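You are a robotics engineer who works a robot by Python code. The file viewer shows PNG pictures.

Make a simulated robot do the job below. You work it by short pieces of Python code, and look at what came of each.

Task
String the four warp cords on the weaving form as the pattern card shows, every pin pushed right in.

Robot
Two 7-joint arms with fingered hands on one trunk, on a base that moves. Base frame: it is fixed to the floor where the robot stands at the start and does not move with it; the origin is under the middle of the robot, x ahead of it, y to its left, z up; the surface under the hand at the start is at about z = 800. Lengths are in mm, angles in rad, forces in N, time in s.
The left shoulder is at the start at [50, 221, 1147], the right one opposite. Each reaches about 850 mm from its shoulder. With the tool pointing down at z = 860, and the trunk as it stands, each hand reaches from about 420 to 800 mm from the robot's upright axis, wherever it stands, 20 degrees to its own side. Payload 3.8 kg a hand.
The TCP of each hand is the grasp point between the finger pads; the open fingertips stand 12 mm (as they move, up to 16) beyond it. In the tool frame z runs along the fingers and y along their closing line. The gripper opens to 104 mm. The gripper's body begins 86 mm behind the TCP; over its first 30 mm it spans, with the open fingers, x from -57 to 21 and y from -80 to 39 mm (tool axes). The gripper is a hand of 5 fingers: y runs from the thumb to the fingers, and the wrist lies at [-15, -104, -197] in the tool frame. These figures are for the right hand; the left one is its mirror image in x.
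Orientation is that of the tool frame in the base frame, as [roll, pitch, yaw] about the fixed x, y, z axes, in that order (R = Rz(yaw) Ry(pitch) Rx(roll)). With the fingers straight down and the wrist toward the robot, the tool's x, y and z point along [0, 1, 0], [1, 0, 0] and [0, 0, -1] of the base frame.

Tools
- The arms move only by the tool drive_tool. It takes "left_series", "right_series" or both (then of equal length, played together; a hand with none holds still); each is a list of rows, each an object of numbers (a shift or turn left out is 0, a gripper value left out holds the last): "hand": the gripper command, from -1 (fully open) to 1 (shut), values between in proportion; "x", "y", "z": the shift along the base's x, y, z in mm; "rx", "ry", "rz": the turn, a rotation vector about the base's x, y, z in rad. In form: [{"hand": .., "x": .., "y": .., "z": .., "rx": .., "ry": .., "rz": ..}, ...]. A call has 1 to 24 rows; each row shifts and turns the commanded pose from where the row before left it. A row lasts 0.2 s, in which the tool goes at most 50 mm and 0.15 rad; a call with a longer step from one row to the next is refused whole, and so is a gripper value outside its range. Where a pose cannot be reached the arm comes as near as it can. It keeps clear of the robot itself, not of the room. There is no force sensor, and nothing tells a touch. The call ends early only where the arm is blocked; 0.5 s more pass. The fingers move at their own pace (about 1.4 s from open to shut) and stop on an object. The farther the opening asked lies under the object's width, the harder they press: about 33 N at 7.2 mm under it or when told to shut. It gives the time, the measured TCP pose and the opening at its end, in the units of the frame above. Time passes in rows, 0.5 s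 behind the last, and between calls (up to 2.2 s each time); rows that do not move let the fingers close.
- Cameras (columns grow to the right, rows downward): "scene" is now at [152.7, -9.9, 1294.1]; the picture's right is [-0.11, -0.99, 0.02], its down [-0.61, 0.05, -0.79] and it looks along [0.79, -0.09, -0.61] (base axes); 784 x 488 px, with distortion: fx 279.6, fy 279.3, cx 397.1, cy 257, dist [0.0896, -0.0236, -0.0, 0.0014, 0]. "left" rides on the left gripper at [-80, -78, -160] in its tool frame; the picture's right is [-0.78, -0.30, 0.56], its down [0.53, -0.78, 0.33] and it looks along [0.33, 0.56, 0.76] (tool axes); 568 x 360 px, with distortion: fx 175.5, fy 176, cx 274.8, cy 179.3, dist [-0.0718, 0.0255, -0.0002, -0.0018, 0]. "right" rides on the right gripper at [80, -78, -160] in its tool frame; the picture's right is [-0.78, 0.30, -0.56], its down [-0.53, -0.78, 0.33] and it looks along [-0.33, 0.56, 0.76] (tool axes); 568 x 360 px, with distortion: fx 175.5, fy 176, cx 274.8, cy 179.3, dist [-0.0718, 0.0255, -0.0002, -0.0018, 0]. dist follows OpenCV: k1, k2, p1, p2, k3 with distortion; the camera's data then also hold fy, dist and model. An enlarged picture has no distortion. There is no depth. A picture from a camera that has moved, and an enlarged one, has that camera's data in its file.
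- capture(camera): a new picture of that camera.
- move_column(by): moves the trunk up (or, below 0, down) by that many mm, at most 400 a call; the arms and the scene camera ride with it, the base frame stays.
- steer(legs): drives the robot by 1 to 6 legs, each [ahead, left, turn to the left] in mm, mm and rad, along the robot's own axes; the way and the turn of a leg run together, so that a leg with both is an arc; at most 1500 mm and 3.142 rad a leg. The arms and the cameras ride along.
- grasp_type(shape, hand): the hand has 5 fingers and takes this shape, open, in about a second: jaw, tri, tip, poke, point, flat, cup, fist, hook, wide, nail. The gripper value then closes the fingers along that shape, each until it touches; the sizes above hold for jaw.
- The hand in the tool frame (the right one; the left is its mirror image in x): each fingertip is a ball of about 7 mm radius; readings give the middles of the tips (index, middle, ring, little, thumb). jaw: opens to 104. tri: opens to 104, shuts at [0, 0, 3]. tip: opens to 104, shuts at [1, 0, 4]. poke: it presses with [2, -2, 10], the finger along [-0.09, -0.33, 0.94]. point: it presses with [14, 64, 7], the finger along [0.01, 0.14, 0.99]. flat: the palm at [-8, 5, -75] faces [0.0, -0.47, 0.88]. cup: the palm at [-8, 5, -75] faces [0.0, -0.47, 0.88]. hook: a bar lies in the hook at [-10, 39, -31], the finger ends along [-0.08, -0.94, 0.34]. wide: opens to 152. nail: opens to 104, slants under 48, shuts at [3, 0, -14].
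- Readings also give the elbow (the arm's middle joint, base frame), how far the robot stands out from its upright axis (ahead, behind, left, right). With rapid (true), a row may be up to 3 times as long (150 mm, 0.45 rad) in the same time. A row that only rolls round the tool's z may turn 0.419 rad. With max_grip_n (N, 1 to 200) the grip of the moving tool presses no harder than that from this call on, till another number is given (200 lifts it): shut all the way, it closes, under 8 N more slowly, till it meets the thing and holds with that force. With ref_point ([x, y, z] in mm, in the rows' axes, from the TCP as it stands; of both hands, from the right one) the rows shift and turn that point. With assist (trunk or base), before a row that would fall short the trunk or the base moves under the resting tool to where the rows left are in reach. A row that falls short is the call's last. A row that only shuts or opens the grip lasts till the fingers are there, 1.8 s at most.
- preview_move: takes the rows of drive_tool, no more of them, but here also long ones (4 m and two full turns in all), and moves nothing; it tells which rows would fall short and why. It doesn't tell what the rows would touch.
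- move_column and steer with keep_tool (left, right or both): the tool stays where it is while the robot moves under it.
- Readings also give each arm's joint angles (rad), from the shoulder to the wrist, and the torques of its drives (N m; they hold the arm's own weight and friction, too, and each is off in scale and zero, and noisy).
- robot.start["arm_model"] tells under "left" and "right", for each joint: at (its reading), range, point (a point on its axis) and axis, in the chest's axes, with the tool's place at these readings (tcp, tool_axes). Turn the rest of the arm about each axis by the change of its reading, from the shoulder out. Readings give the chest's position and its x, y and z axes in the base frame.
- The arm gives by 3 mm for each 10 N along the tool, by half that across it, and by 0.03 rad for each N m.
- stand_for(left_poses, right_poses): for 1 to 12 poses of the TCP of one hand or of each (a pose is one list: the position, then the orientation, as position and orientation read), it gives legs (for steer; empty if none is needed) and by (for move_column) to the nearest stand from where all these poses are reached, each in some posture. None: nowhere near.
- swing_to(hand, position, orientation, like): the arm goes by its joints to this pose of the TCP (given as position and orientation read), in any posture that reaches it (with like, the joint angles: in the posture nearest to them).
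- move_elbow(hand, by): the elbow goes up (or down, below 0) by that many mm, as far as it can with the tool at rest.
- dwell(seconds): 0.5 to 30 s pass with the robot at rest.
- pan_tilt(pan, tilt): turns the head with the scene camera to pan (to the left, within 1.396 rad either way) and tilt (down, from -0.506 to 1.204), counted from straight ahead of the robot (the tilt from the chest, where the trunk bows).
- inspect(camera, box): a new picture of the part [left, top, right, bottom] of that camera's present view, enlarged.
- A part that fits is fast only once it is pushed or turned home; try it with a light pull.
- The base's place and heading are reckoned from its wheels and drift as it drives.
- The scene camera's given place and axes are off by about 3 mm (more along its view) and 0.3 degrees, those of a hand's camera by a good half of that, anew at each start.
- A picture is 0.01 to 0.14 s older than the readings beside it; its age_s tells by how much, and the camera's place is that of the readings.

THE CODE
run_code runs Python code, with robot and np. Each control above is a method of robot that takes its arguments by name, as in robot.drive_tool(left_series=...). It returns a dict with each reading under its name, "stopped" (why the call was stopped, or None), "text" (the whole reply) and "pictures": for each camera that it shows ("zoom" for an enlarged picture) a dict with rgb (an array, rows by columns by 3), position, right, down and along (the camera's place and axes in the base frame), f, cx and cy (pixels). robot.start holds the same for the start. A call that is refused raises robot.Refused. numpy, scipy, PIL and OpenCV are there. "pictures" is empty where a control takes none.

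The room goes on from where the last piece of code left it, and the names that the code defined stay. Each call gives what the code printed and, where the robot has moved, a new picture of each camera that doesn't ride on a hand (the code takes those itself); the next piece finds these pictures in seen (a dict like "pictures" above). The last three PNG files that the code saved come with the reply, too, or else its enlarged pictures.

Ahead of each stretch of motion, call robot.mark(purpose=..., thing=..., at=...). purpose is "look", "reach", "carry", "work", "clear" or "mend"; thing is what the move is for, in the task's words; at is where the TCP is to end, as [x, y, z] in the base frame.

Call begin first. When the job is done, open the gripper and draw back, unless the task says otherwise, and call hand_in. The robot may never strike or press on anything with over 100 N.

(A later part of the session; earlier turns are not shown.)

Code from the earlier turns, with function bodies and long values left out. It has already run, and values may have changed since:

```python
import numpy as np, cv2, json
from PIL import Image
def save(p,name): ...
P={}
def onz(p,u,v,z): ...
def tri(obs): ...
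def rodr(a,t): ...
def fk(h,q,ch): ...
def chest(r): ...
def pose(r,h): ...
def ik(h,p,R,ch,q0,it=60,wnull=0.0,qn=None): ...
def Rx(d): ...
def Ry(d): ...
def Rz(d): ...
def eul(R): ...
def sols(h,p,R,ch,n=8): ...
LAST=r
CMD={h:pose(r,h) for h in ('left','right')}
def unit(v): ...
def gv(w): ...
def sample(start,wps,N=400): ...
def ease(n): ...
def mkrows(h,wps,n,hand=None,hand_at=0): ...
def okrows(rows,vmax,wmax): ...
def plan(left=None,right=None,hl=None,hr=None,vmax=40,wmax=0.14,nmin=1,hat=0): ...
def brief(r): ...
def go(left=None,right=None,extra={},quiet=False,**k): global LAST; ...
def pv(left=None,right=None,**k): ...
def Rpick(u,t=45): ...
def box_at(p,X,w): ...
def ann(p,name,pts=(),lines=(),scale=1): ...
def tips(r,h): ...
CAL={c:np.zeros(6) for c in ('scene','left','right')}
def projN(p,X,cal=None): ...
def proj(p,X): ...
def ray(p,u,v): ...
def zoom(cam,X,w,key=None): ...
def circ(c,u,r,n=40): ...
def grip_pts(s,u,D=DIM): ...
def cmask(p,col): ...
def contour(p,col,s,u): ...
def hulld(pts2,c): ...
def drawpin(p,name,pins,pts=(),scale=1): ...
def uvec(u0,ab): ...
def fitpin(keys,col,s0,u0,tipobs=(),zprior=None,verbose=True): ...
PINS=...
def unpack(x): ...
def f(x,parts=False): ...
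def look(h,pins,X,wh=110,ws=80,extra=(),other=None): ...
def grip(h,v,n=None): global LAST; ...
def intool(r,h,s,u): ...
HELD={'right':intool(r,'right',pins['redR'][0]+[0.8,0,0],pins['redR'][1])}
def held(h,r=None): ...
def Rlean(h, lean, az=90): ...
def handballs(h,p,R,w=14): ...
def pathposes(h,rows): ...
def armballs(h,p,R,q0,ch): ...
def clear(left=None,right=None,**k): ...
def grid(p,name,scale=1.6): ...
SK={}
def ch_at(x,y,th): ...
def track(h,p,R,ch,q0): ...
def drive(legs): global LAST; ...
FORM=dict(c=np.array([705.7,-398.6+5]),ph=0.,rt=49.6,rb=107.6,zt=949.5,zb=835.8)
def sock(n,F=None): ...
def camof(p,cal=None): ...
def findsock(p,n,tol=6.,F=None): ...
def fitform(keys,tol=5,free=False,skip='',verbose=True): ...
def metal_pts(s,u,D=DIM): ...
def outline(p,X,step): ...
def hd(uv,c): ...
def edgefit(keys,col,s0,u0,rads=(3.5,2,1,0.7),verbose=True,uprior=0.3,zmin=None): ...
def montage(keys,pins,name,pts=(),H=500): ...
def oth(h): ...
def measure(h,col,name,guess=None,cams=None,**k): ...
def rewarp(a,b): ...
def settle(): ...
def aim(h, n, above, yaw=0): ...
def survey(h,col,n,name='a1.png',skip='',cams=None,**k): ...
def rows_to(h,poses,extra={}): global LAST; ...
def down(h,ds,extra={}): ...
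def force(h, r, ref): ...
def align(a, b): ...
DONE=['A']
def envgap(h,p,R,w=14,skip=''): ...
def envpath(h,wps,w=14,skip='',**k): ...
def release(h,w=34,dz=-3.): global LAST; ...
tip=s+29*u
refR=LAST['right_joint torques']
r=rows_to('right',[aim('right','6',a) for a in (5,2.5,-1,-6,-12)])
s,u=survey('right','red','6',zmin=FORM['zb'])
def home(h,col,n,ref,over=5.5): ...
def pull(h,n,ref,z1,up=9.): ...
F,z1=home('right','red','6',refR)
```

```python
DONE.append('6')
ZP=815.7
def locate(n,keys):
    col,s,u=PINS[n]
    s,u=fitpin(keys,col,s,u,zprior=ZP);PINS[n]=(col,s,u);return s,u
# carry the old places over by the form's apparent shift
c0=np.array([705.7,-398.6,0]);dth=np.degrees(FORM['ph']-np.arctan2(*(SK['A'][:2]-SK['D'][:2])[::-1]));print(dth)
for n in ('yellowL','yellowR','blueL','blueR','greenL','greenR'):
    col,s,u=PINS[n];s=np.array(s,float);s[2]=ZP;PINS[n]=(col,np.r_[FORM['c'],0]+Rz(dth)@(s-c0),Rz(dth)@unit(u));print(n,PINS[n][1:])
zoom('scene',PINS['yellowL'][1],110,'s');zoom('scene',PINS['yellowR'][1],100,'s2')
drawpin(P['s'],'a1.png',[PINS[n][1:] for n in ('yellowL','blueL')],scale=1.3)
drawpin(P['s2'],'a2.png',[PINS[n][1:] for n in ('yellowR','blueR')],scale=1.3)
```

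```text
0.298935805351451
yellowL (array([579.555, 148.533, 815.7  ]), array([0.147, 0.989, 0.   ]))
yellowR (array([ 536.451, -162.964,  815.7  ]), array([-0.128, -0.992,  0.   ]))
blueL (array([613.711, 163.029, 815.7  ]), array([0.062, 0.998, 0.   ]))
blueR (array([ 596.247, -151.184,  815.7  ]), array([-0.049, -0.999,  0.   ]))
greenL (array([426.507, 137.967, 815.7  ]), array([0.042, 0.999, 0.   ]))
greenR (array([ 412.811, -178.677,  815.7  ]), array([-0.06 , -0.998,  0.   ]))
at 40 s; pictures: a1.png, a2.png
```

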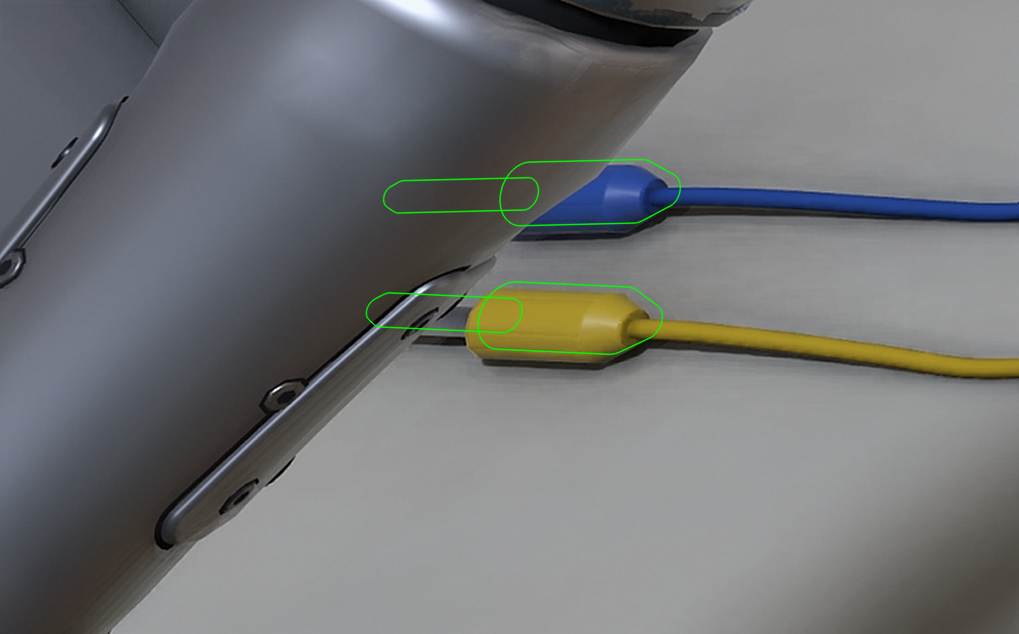

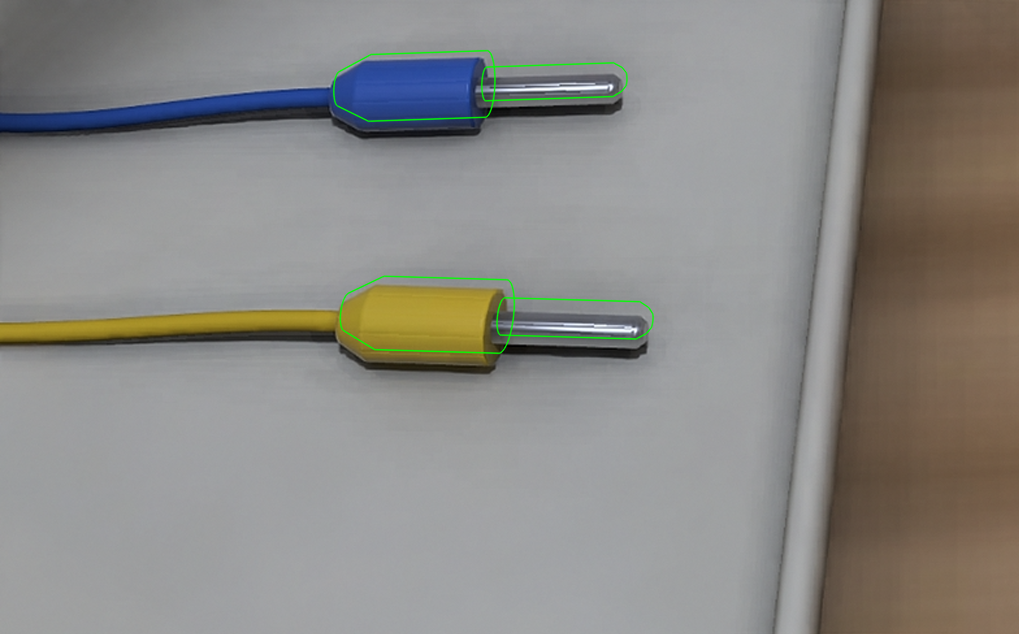

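```python
col,s,u=PINS['yellowL'];s=s+[-2.5,1,0];PINS['yellowL']=(col,s,u)
g=s-14*u+[0,0,1.4];RpL=Rpick(u);pre=g-RpL@[0,0,3.5]+[0,-6,36]
p0,Rr0=CMD['right']
Rw=[(p0+[-4,-26,16],Rr0),([550,-465,915],Rlean('right',40,85)),([515,-380,930],Rlean('right',30,88)),([520,-270,920],Rlean('right',22,90))]
Lw=[([610,-120,1000],Rlean('left',2,90)),([582,60,930],Rz(-6)@Rlean('left',-35,90)),(pre,RpL)]
envpath('right',Rw,34);envpath('left',Lw,34);clear(left=Lw,right=Rw);pv(left=Lw,right=Rw)
ch=chest(LAST)
print(track('left',pre-[0,0,36],RpL,ch,LAST['left_joint angles']))
print(track('left',np.array([545,-85,1090.]),Rlean('left',42),ch,LAST['left_joint angles']))
print(track('right',np.array([545,-142,884.]),Rlean('right',22),ch,LAST['right_joint angles']))
print(track('right',np.array([545,-170,884.]),Rlean('right',22),ch,LAST['right_joint angles']))
```

```text
right room gaps {'top': (43, 2), 'base': (18, 0), 'A': (92, 2), '6': (17, 0)}
left room gaps {'top': (87, 0), 'base': (156, 0), 'A': (102, 0), '6': (215, 5), 'card': (109, 1)}
arm gap [206, 230, 243, 253, 261, 253, 233, 212, 202, 200, 203, 199, 195, 195]
14 rows: every row is in reach
left fingertips at the last pose, as now bent (base frame): [[599.0, 128.0, 852.0], [567.0, 103.0, 894.0], [565.0, 109.0, 912.0], [564.0, 112.0, 924.0], [550.0, 135.0, 853.0]]
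right fingertips at the last pose, as now bent (base frame): [[531.0, -265.0, 917.0], [517.0, -298.0, 972.0], [516.0, -316.0, 972.0], [515.0, -329.0, 972.0], [508.0, -267.0, 919.0]]
(array([ 0.829,  1.108, -1.027,  1.816,  0.163, -1.2  ,  0.499]), np.float64(0.014110677701638066), np.float64(0.697094123143436), array([ 177.444,  183.227, 1037.875]))
(array([ 0.788,  0.792, -0.078,  1.945,  1.306, -1.462,  0.798]), np.float64(0.002677796843017371), np.float64(0.5449958714508341), array([216.796, 139.812, 999.129]))
(array([ 1.24 ,  0.205, -1.31 ,  1.627, -2.599,  1.259, -1.639]), np.float64(0.007525309359726972), np.float64(0.2636265340445263), array([ 336.516, -539.605, 1020.233]))
(array([ 1.229,  0.296, -1.299,  1.704, -2.58 ,  1.252, -1.653]), np.float64(0.005450942967128498), np.float64(0.2822718819070773), array([ 331.867, -565.915, 1019.588]))
at 40 s; pictures: scene
```

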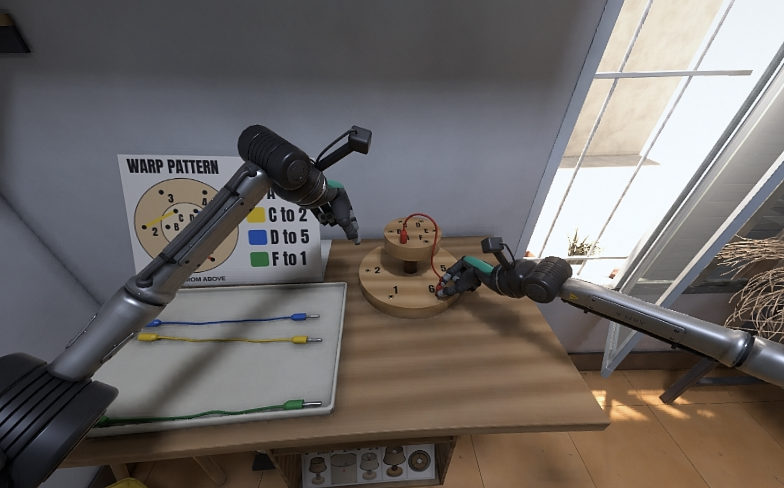

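```python
Rw=[(p0+[-3,-28,15],Rr0),([550,-482,912],Rlean('right',40,85)),([512,-390,930],Rlean('right',30,88)),([520,-270,920],Rlean('right',22,90))]
robot.mark(purpose='clear',thing='red cord pin in socket 6',at=[520,-270,920])
release('right',dz=-2)
robot.mark(purpose='reach',thing='yellow cord, left pin',at=pre.round().tolist())
r=go(left=Lw,right=Rw,hl=gv(24))
settle()
zoom('left',g+[10,0,10],130,'h');zoom('scene',g,100,'s');zoom('right',g,70,'o')
T=[(t,7) for t in tips(LAST,'left')];pp=[PINS[n][1:] for n in ('yellowL','blueL')]
drawpin(P['h'],'a1.png',pp,T,1.5);drawpin(P['s'],'a2.png',pp,T);drawpin(P['o'],'a3.png',pp,T)
```

```text
released, width 30.5 None
t 44.3 stopped None base [23.2, -290.1, 0.007] chest [32.0, -290.3, 1152.1]
left [574.5 129.5 855.1] err [-0.1  2.3 -0.5] [0.01 0.23 0.01] w 22.9 idx [0.0, 19.0, 4.0] th [0.0, -19.1, 3.5] 
   q [0.866, 1.147, -0.986, 1.869, 0.239, -1.243, 0.436] el [173.5, 188.6, 1052.1] tq [12.76, 8.18, 8.46, 0.93, -0.74, 0.19, 0.13]
right [ 518.1 -266.9  921.1] err [-1.9  3.1  1.1] [0.06 0.14 0.18] w 36.5 idx [-0.6, 24.0, 4.3] th [-0.3, -24.7, 3.6] 
   q [1.257, 0.641, -1.246, 2.032, -2.433, 1.267, -1.672] el [302.4, -660.4, 1049.1] tq [10.88, 0.47, 7.79, 2.09, -0.5, -0.62, -0.06]
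left now [575.2 129.6 856.7] err [0.5 2.4 1.1] [ 0.23  0.1  -0.19]
right now [ 520.4 -267.6  922.1] err [0.4 2.4 2.1] [ 0.22 -0.01  0.02]
at 44 s; pictures: scene, a1.png, a2.png, a3.png
```

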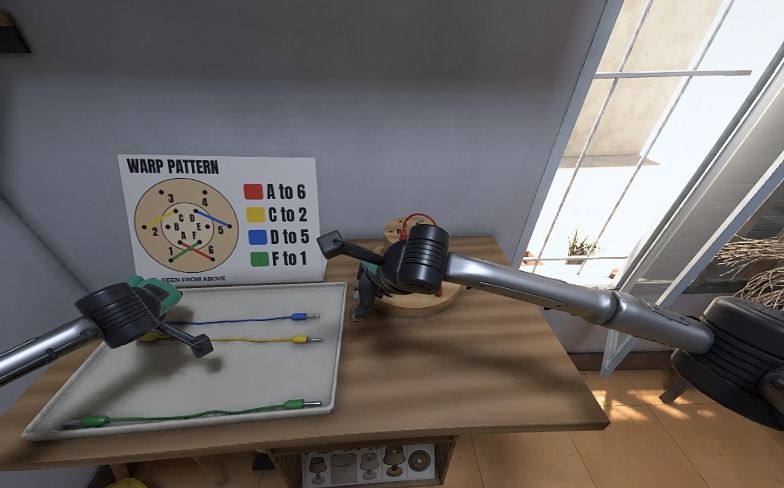

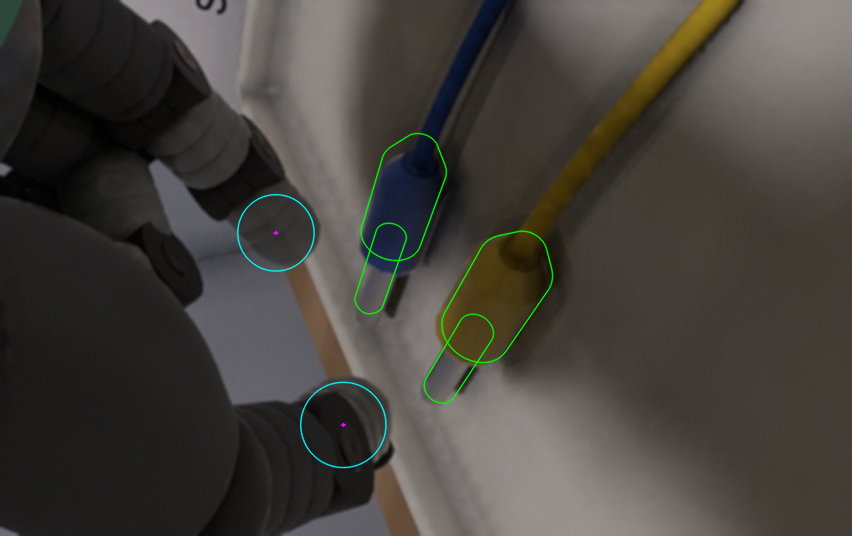

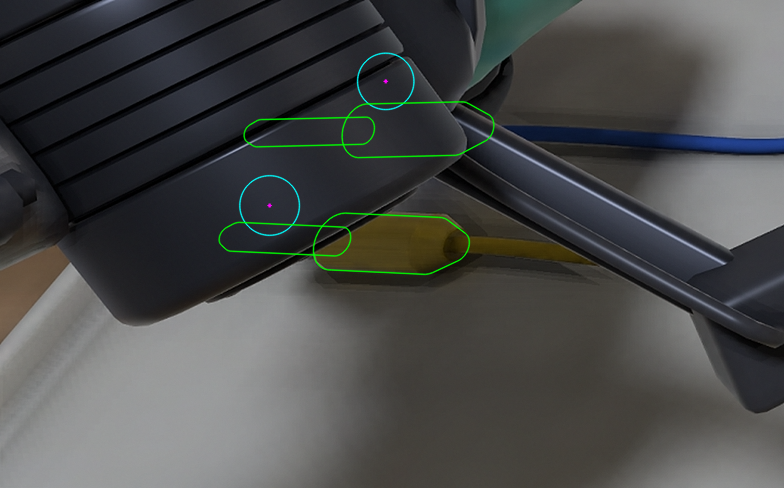

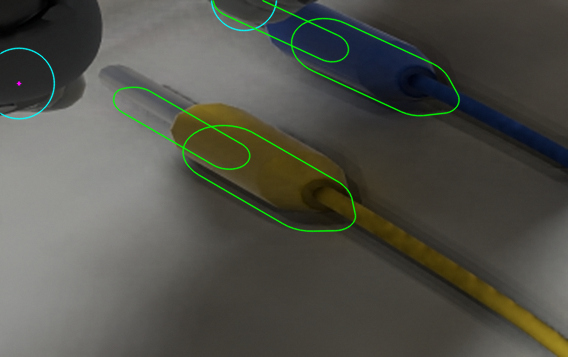

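```python
s,u=fitpin(['h'],'yellow',*PINS['yellowL'][1:],zprior=ZP)
s2,u2=edgefit(['h','s'],'yellow',s,u,rads=(2,1,0.7))
print(tips(LAST,'left'))
drawpin(P['h'],'a1.png',[(s,u)],T,1.5);drawpin(P['s'],'a2.png',[(s,u)],T)
```

```text
pin yellow [581.2 153.4 815.7] [ 0.264  0.964 -0.   ] med res [0.86]
edge yellow sh [575.6 147.1 817.9] u [ 0.187  0.98  -0.065] tip [581.1 175.5 816. ] n [('l', 0, 60), ('l', 1, 22), ('s', 0, 85), ('s', 1, 4)] res 0.15
[array([594.374, 129.585, 853.807]), array([556.656, 134.974, 854.25 ])]
at 44 s; pictures: a1.png, a2.png
```

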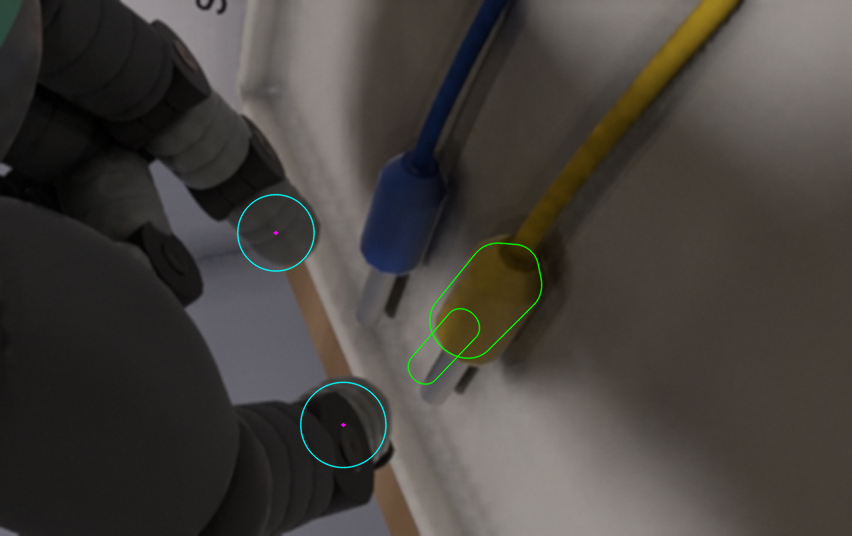

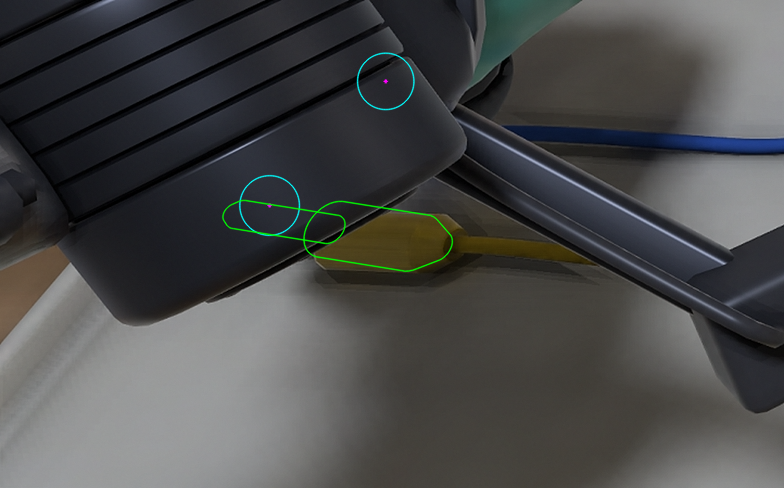

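```python
def rel(h,p,R=None):
    pm,Rm=pose(LAST,h);return CMD[h][0]+(np.array(p)-pm),(CMD[h][1] if R is None else R)
s=np.array([577.1,150,816.]);u=PINS['yellowL'][2];PINS['yellowL']=('yellow',s,u)
g=s-14.5*u+[0,0,1.4];tp=g-RpL@[0,0,3.6]
robot.mark(purpose='reach',thing='yellow cord, left pin',at=tp.round().tolist())
t=rel('left',tp);r=go(left=[(t[0]+[0,-1,12],t[1]),t],vmax=14);settle()
T=[(t,7) for t in tips(LAST,'left')];print(tips(LAST,'left'),g)
zoom('left',g+[5,0,0],120,'h');drawpin(P['h'],'a1.png',[(s,u)],T,1.5)
zoom('right',g,70,'o');drawpin(P['o'],'a2.png',[(s,u)],T,1.5)
```

```text
t 45.6 stopped None base [23.2, -290.1, 0.007] chest [31.7, -290.4, 1152.2]
left [573.2 133.1 818.4] err [-0.8  2.4 -0.5] [ 0.11  0.09 -0.  ] w 23.2 idx [0.0, 19.0, 4.0] th [0.0, -19.1, 3.5] 
   q [0.813, 1.115, -1.009, 1.808, 0.164, -1.183, 0.489] el [172.3, 183.5, 1038.4] tq [10.6, 8.18, 6.78, 0.61, -0.36, 0.17, 0.13]
right [ 517.4 -267.5  921.8] err [-2.6  2.5  1.8] [0.17 0.14 0.18] w 36.5 idx [-0.6, 24.0, 4.3] th [-0.3, -24.7, 3.6] 
   q [1.257, 0.641, -1.246, 2.03, -2.433, 1.267, -1.672] el [302.4, -660.4, 1049.1] tq [10.68, 0.86, 7.97, 2.02, -0.44, -0.59, -0.08]
left now [573.7 131.5 819.8] err [-0.4  0.8  0.9] [ 0.13 -0.05 -0.14]
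right now [ 519.7 -266.9  922.2] err [-0.3  3.1  2.2] [0.13 0.06 0.06]
[array([592.902, 131.498, 816.959]), array([555.178, 136.853, 817.29 ])] [574.963 135.658 817.4  ]
at 46 s; pictures: scene, a1.png, a2.png
```

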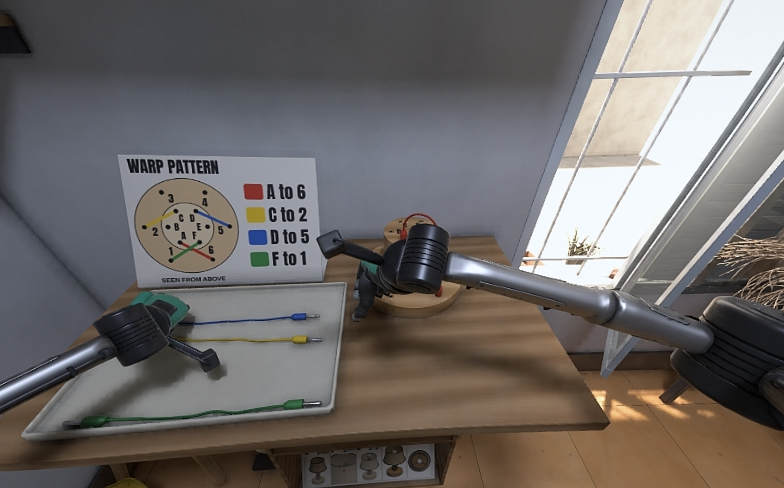

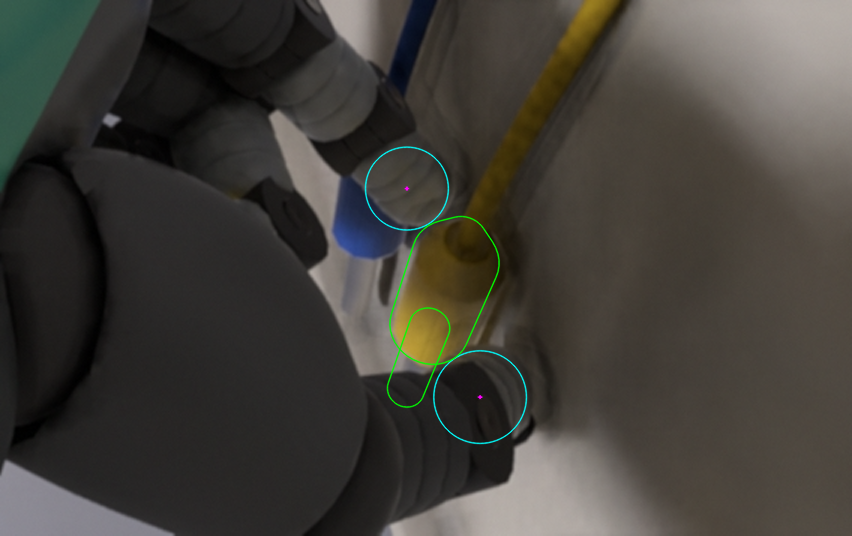

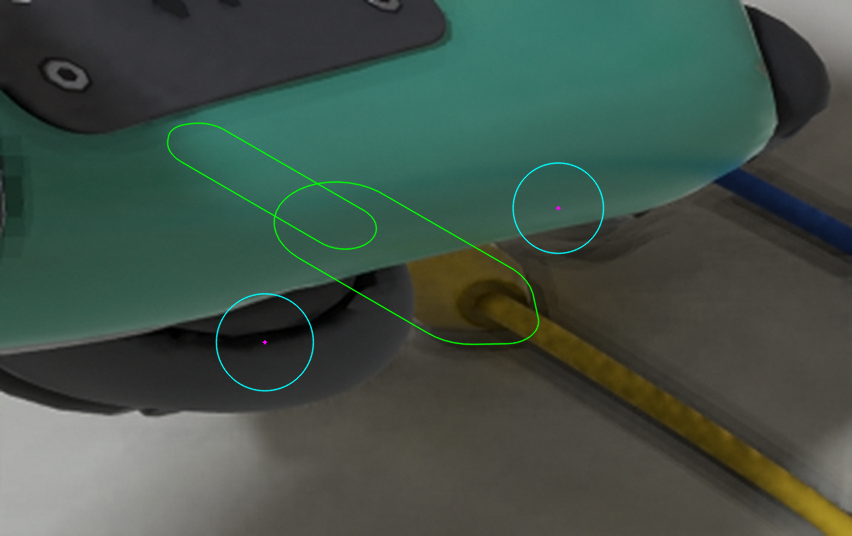

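```python
r=grip('left',1.0,22);settle()
HELD['left']=intool(LAST,'left',s,u)
zoom('left',g+[5,0,0],120,'h');drawpin(P['h'],'a1.png',[(s,u)],[(t,7) for t in tips(LAST,'left')],1.5)
p0,Ra=CMD['left']
Lw=[(p0+[0,-1,12],Ra),(p0+[-1,-10,45],Rx(-10)@Ra),([566,72,950],Rz(-6)@Rlean('left',-10)),([555,2,1030],Rz(-3)@Rlean('left',20)),([545,-95,1092],Rlean('left',43))]
clear(left=Lw,vmax=28,wmax=0.1);pv(left=Lw,vmax=28,wmax=0.1)
```

```text
t 46.3 stopped None base [23.3, -290.1, 0.007] chest [31.9, -290.4, 1152.2]
left [573.7 132.9 818.7] err [-0.3  2.2 -0.2] [ 0.09 -0.03 -0.12] w 10.4 idx [0.2, 13.5, 5.4] th [-0.3, -14.0, 2.7] 
   q [0.813, 1.115, -1.009, 1.808, 0.164, -1.183, 0.489] el [172.3, 183.5, 1038.4] tq [10.19, 7.77, 6.37, 0.6, -0.17, -0.12, 0.09]
right [ 517.6 -267.6  921.6] err [-2.4  2.4  1.6] [0.17 0.14 0.18] w 36.5 idx [-0.6, 24.0, 4.3] th [-0.3, -24.7, 3.6] 
   q [1.257, 0.641, -1.246, 2.03, -2.431, 1.267, -1.672] el [302.4, -660.4, 1049.1] tq [10.94, 1.09, 8.33, 2.3, -0.44, -0.49, -0.1]
left now [574.2 131.3 820.1] err [0.1 0.5 1.3] [ 0.13 -0.13 -0.18]
right now [ 519.9 -267.   921.9] err [-0.1  3.   1.9] [0.12 0.09 0.05]
arm gap [200, 198, 200, 205, 193, 181, 172, 167, 166, 168, 173, 180, 187, 194, 201, 207, 212, 209, 190, 169, 154, 148]
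22 rows: every row is in reach
left fingertips at the last pose, as now bent (base frame): [[558.0, -96.0, 1088.0], [541.0, -55.0, 1120.0], [538.0, -36.0, 1115.0], [537.0, -24.0, 1112.0], [531.0, -95.0, 1089.0]]
at 46 s; pictures: scene, a1.png
```

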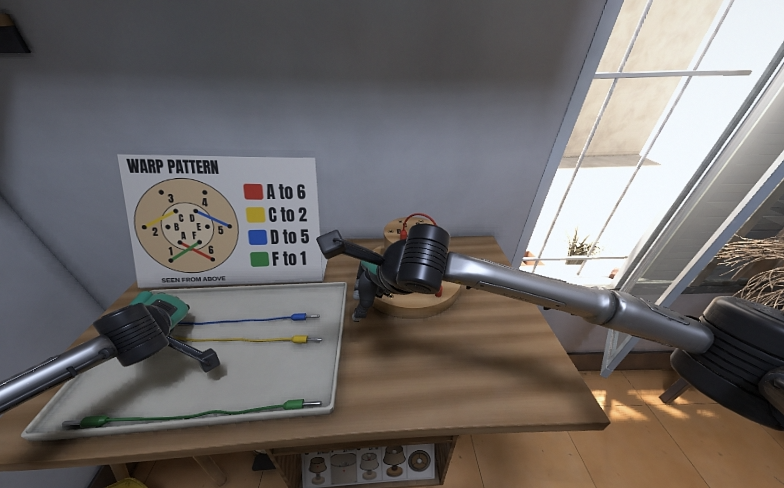

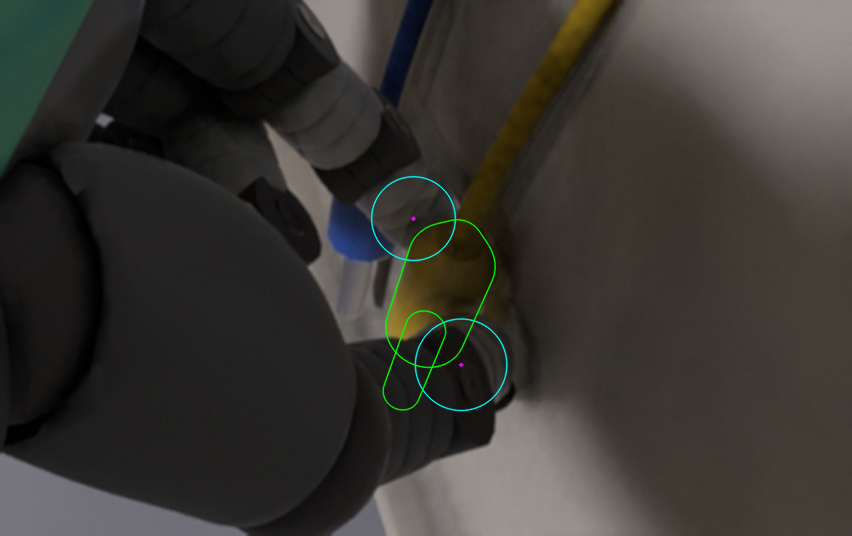

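```python
robot.mark(purpose='carry',thing='yellow cord',at=[545,-95,1092])
r=go(left=Lw,vmax=28,wmax=0.1)
```

```text
t 51.2 stopped None base [23.2, -290.1, 0.007] chest [32.3, -289.5, 1153.6]
left [ 545.4  -92.6 1091.2] err [ 0.4  2.4 -0.8] [-0.26  0.23 -0.21] w 11.2 idx [-0.2, 11.0, 3.8] th [0.2, -13.4, 2.0] 
   q [1.002, 1.176, -0.513, 1.943, 1.595, -1.08, 0.853] el [180.7, 195.2, 1085.9] tq [13.07, 6.32, 7.77, -0.97, 0.09, 1.06, 0.01]
right [ 517.7 -267.3  921.6] err [-2.3  2.7  1.6] [0.17 0.24 0.17] w 36.5 idx [-0.6, 24.0, 4.3] th [-0.3, -24.7, 3.6] 
   q [1.253, 0.639, -1.248, 2.028, -2.435, 1.264, -1.674] el [304.2, -660.3, 1047.3] tq [11.18, 0.96, 8.19, 2.17, -0.45, -0.52, -0.07]
at 52 s; pictures: scene
```

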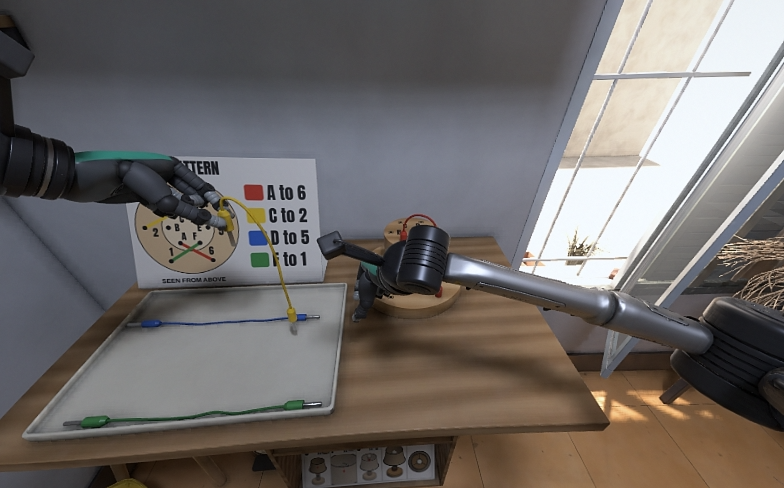

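```python
settle()
def hanging(h,col,guess):
    # h: the hand that is to take the hanging pin
    X=np.array(guess,float);ob=[]
    for cam,key,w in (('scene','s',130),(h,'h',130)):
        z=zoom(cam,X,w,key);m=cmask(z,col);k=max(3,int(z['f']/np.linalg.norm(X-z['position'])*7)|1)
        mo=cv2.morphologyEx(m,cv2.MORPH_OPEN,cv2.getStructuringElement(cv2.MORPH_ELLIPSE,(k,k)))
        n,lab,st,cen=cv2.connectedComponentsWithStats(mo);i=1+np.argmin(np.linalg.norm(cen[1:]-proj(z,X),axis=1));ob.append((z,*cen[i]))
    X,e=tri(ob);print('blob',X,e)
    zoom('scene',X-[0,0,8],90,'s');zoom(h,X-[0,0,8],90,'h');zoom(oth(h),X,70,'o')
    s,u=edgefit(['s','h'],col,X-[0,0,14],[0,0,-1],rads=(4,3,2,1,0.7),uprior=0.1)
    montage(['s','h','o'],[(s,u)],'a1.png');return s,u
HANG=hanging('right','yellow',[545,-150,883])
z=zoom('scene',held('left')[0],90,'s2');drawpin(z,'a2.png',[held('left')])
```

```text
left now [ 546.4  -91.6 1090.6] err [ 1.4  3.4 -1.4] [-0.06  0.18 -0.13]
right now [ 520.1 -266.6  921.9] err [0.1 3.4 1.9] [0.11 0.1  0.06]
blob [ 544.29  -148.99   882.247] [0.9, 0.9]
edge yellow sh [ 542.5 -149.9  872.8] u [-0.003  0.027 -1.   ] tip [ 542.5 -149.1  843.9] n [('s', 0, 62), ('s', 1, 21), ('r', 0, 99), ('r', 1, 32)] res 0.1
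at 52 s; pictures: a1.png, a2.png
```

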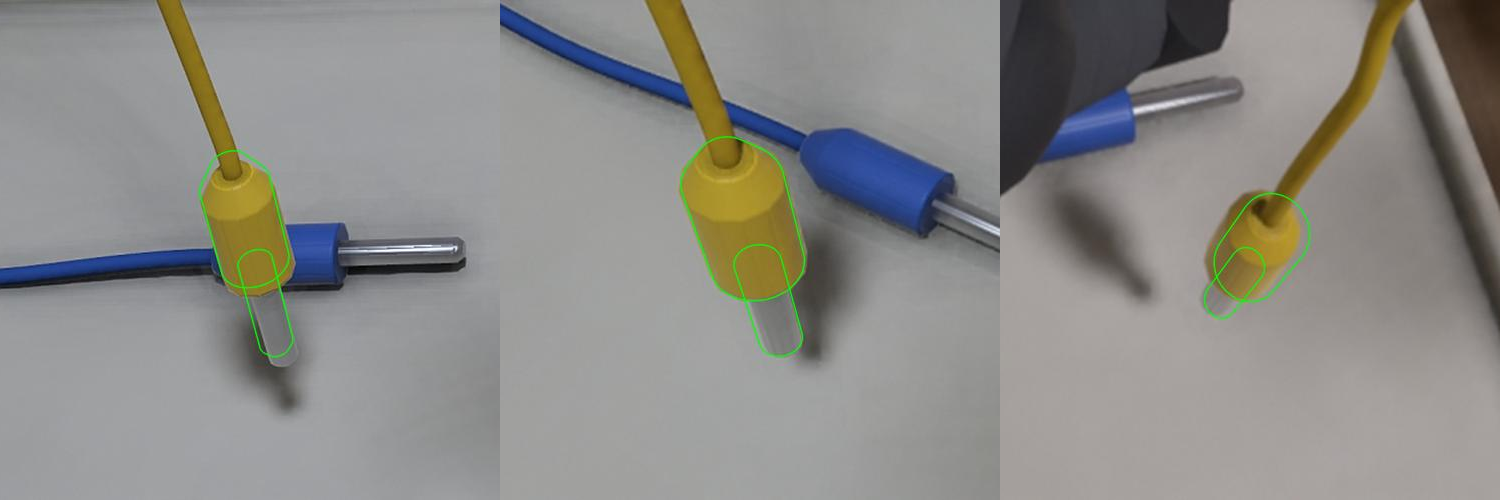

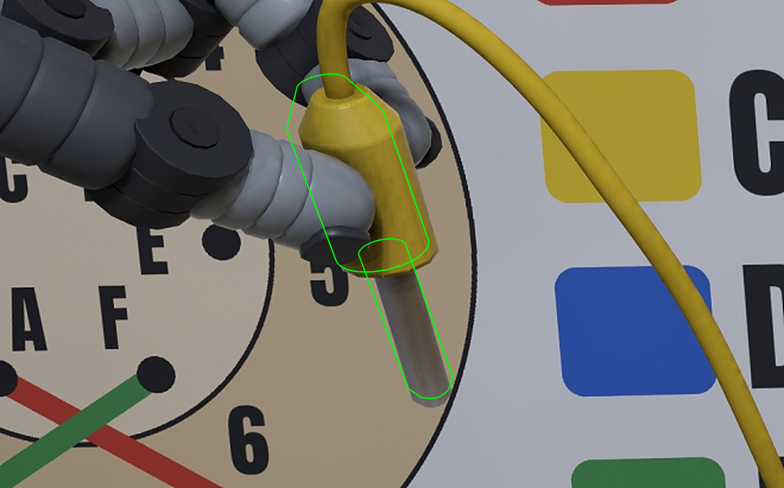

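```python
CAL['right']=CAL['right']+np.array([0.2,-0.3,-0.3,-1.0,3.4,-1.2])
CAL['scene']=CAL['scene']+np.array([0.1,-0.05,0.2,0.9,0.3,0.35])
CAL['left']=CAL['left']+np.array([-0.3,0.3,-0.2,0,-0.8,-0.7])
s,u=edgefit(['s','h','o'],'yellow',HANG[0]-[0,0,2],HANG[1],rads=(3,2,1,0.7),uprior=0.1)
montage(['s','h','o'],[(s,u)],'a1.png')
```

```text
edge yellow sh [ 544.2 -149.5  869.2] u [-0.018  0.018 -1.   ] tip [ 543.7 -149.   840.2] n [('s', 0, 98), ('s', 1, 25), ('r', 0, 97), ('r', 1, 33), ('l', 0, 60), ('l', 1, 21)] res 0.15
at 52 s; pictures: a1.png
```

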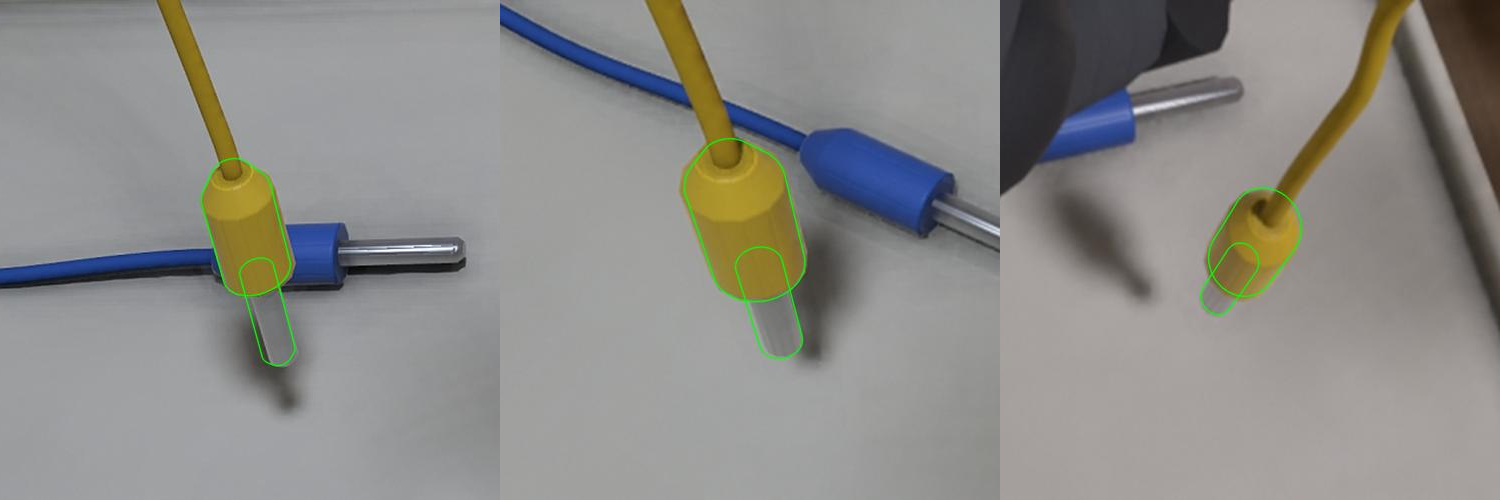

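```python
HANG=(s,u);g=s-14.5*u;RR=Rlean('right',22);tp=g-RR@[0,-0.3,3.6]
robot.mark(purpose='reach',thing='yellow cord, hanging pin',at=tp.round().tolist())
t=rel('right',tp,RR);Rw=[(t[0]+[0,-42,6],RR),t]
if clear(right=Rw,vmax=25)>20:
    r=go(right=Rw,hr=gv(32),vmax=25);settle()
    look('right',[HANG],g,other=70)
    print(tips(LAST,'right'),g)
```

```text
arm gap [138, 119, 97, 77, 59, 47, 43]
t 54.1 stopped None base [23.2, -290.1, 0.007] chest [32.3, -289.4, 1153.6]
left [ 545.6  -92.4 1091. ] err [ 0.6  2.6 -1. ] [-0.26  0.23 -0.21] w 11.7 idx [-0.2, 11.0, 3.8] th [-0.6, -12.7, 3.4] 
   q [1.002, 1.176, -0.513, 1.943, 1.595, -1.08, 0.852] el [179.2, 198.3, 1084.6] tq [11.88, 7.15, 8.25, -0.73, 0.17, 1.15, 0.05]
right [ 544.7 -153.1  885.1] err [-0.   1.4 -0. ] [0.06 0.24 0.17] w 32.3 idx [-0.2, 22.8, 3.3] th [-1.2, -23.7, 3.3] 
   q [1.274, 0.251, -1.347, 1.655, -2.559, 1.234, -1.616] el [337.9, -552.8, 1031.8] tq [12.69, -2.37, 8.18, 2.56, -0.47, -0.53, -0.01]
left now [ 546.4  -91.6 1090.7] err [ 1.4  3.4 -1.3] [-0.06  0.17 -0.14]
right now [ 544.7 -152.7  885.6] err [0.  1.7 0.5] [0.13 0.12 0.06]
[array([ 567.532, -151.66 ,  882.41 ]), array([ 521.033, -152.631,  882.13 ])] [ 544.512 -149.755  883.698]
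at 54 s; pictures: scene, a1.png, a2.png, a3.png
```

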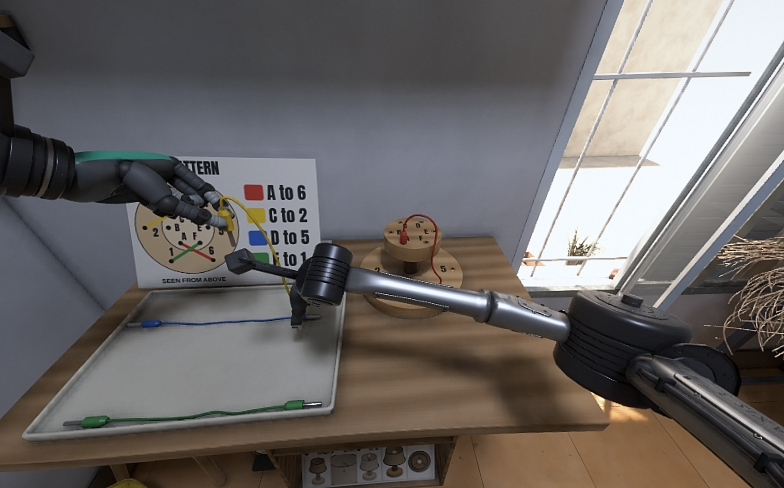

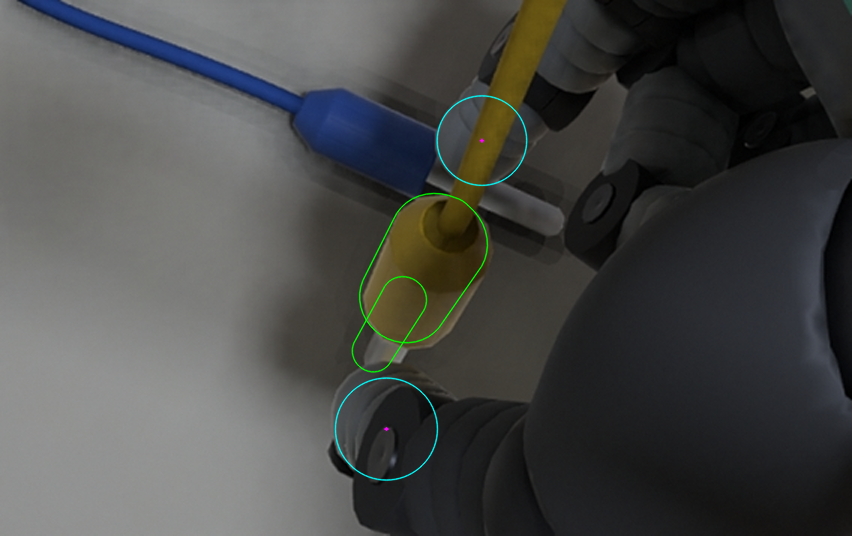

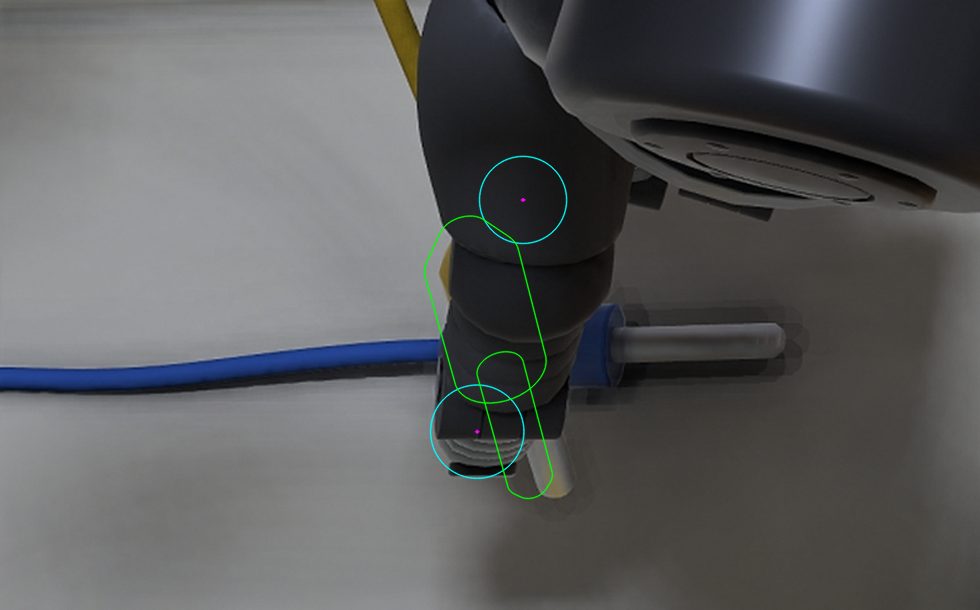

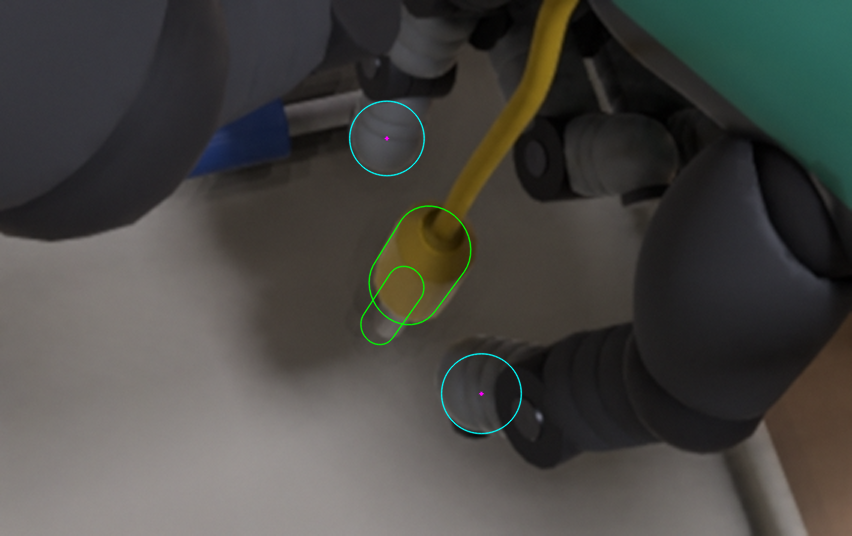

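```python
LAST=robot.drive_tool(right_series=[{'y':1.0,'hand':1.0},{'hand':1.0},{},{}],max_grip_n=22);CMD['right']=(CMD['right'][0]+[0,1,0],CMD['right'][1]);brief(LAST);settle()
HELD['right']=intool(LAST,'right',HANG[0]+[0,-1.3,0],HANG[1])
measure('right','yellow','a1.png')
measure('left','yellow','a2.png',cams=('scene','left'))
```

```text
t 55.4 stopped None base [23.2, -290.1, 0.007] chest [32.3, -289.5, 1153.6]
left [ 545.6  -92.3 1091. ] err [ 0.6  2.7 -1. ] [-0.26  0.23 -0.21] w 11.7 idx [-0.2, 11.0, 3.8] th [-0.6, -12.7, 3.4] 
   q [1.002, 1.176, -0.513, 1.943, 1.595, -1.08, 0.852] el [178.4, 197.3, 1086.5] tq [12.4, 6.77, 8.21, -0.19, 0.13, 1.1, 0.01]
right [ 543.9 -151.9  885. ] err [-0.8  1.6 -0.1] [0.17 0.24 0.17] w 12.0 idx [1.2, 11.1, 4.2] th [0.1, -16.4, 3.7] 
   q [1.274, 0.248, -1.349, 1.655, -2.562, 1.234, -1.613] el [337.3, -553.2, 1031.8] tq [12.33, -1.17, 8.24, 2.83, -0.51, -0.51, -0.06]
left now [ 546.4  -91.6 1090.6] err [ 1.4  3.4 -1.4] [-0.07  0.18 -0.13]
right now [ 544.4 -152.5  885.1] err [-0.3  1.   0. ] [0.12 0.08 0.05]
edge yellow sh [ 543.7 -149.9  865.4] u [-0.024  0.057 -0.998] tip [ 543.  -148.2  836.5] n [('s', 1, 21), ('r', 0, 26), ('r', 1, 15), ('l', 0, 27), ('l', 1, 4)] res 0.13
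  in tool [-5.  -0.6 19.3] [-0.323 -0.023  0.946]
edge yellow sh [ 545.8  -97.2 1071. ] u [-0.084  0.038 -0.996] tip [ 543.3  -96.1 1042.2] n [('s', 0, 88), ('s', 1, 46), ('l', 0, 37)] res 0.09
  in tool [ 9.3 -0.5 18.1] [ 0.707 -0.081  0.702]
at 55 s; pictures: scene, a1.png, a2.png
```

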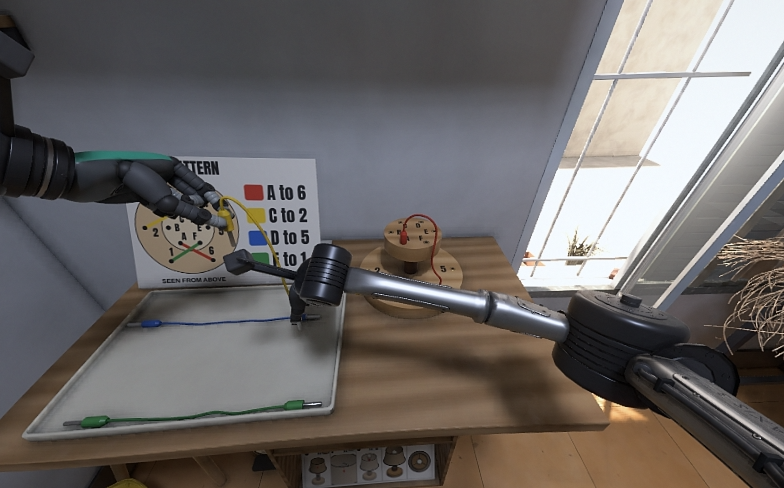

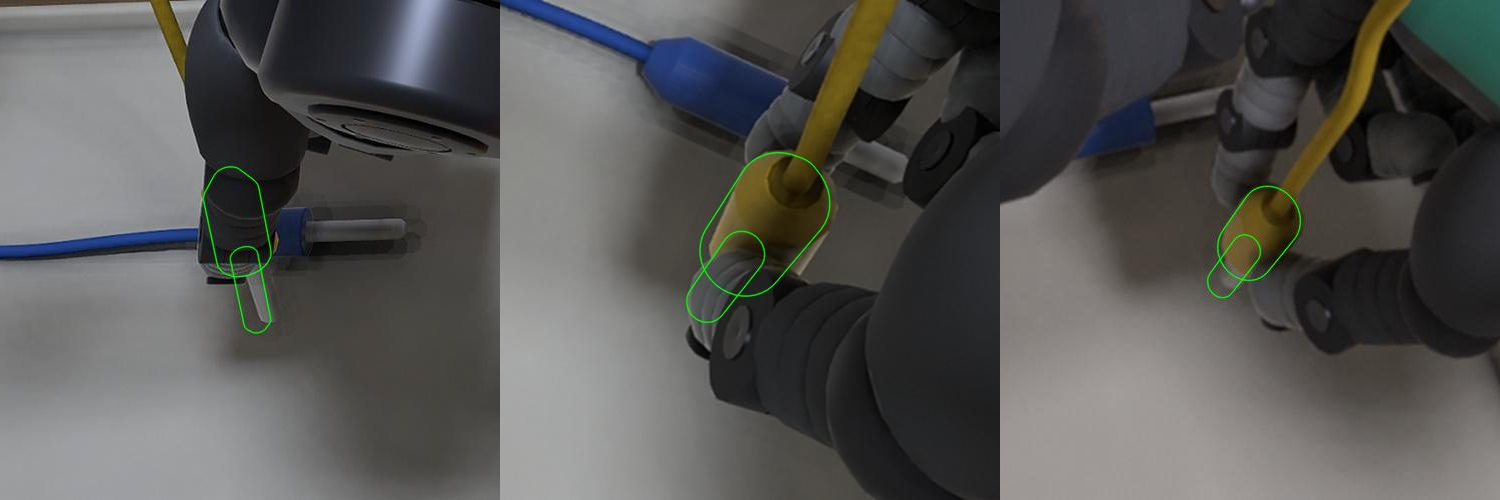

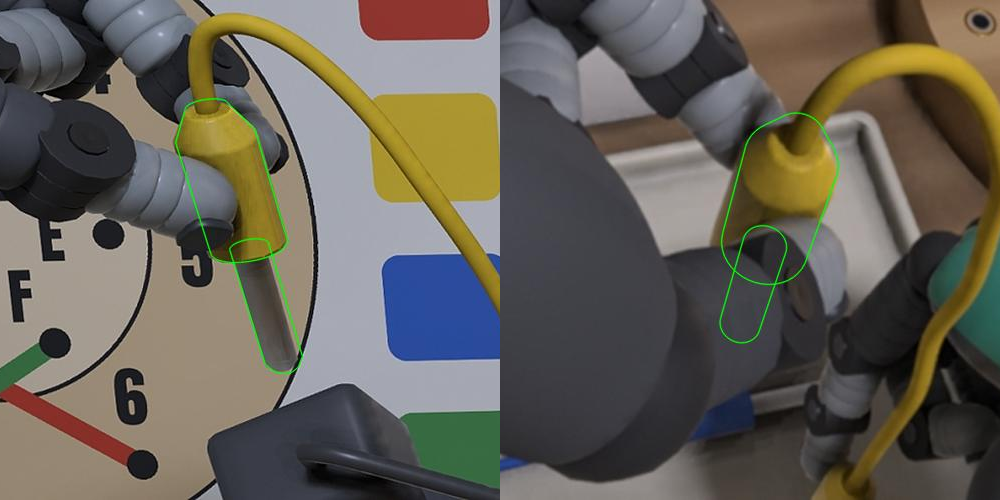

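```python
def cmask(p,col):
    im=cv2.GaussianBlur(p['rgb'],(0,0),0.8)
    hsv=cv2.cvtColor(im,cv2.COLOR_RGB2HSV).astype(int);H,Sa,V=hsv[...,0],hsv[...,1],hsv[...,2]
    m={'red':((H<7)|(H>170))&(Sa>80),'yellow':(H>=18)&(H<36)&(Sa>85),'blue':(H>104)&(H<124)&(Sa>85),'green':(H>45)&(H<74)&(Sa>60)}[col]
    return (m&(V>18)).astype(np.uint8)
def hsvat(p,X):return cv2.cvtColor(cv2.GaussianBlur(p['rgb'],(0,0),1.5),cv2.COLOR_RGB2HSV)[int(proj(p,X)[1]),int(proj(p,X)[0])]
s,u=held('left');print([hsvat(P['mleft'],s-u*d) for d in (12,16,20,24,28)])
s,u=held('right');print([hsvat(P['mright'],s-u*d) for d in (12,16,20,24,28)])
print([hsvat(P[k],sock('1')+[15,15,0]) for k in ('fs','fl','fr')])
HELD['right']=intool(LAST,'right',HANG[0]+[0,-1.6,0],HANG[1])
measure('right','yellow','a1.png',rads=(2.5,1.5,1,0.7))
HELD['left']=(np.array([10,0,17.]),unit([0.707,-0.02,0.702]))
measure('left','yellow','a2.png',cams=('scene','left'),rads=(2.5,1.5,1,0.7))
```

```text
[array([ 23, 192, 113], dtype=uint8), array([ 23, 193, 135], dtype=uint8), array([ 23, 192, 142], dtype=uint8), array([ 23, 190, 152], dtype=uint8), array([ 22, 215,  77], dtype=uint8)]
[array([ 23, 175,  67], dtype=uint8), array([ 22, 176,  68], dtype=uint8), array([ 23, 184,  68], dtype=uint8), array([ 23, 209,  50], dtype=uint8), array([ 22, 226,  44], dtype=uint8)]
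[array([ 16,  98, 136], dtype=uint8), array([ 14, 104, 135], dtype=uint8), array([ 16, 101, 144], dtype=uint8)]
edge yellow sh [ 545.  -151.5  865.8] u [ 0.028 -0.014 -1.   ] tip [ 545.8 -152.   836.8] n [('s', 0, 7), ('s', 1, 31), ('r', 0, 48), ('l', 0, 58), ('l', 1, 7)] res 0.13
  in tool [-6.4  0.6 18.3] [-0.389  0.029  0.921]
edge yellow sh [ 546.6  -96.7 1070.6] u [-0.061  0.05  -0.997] tip [ 544.8  -95.3 1041.7] n [('s', 0, 89), ('s', 1, 46), ('l', 0, 55)] res 0.11
  in tool [ 9.9  0.3 18.1] [ 0.717 -0.058  0.694]
at 55 s; pictures: a1.png, a2.png
```

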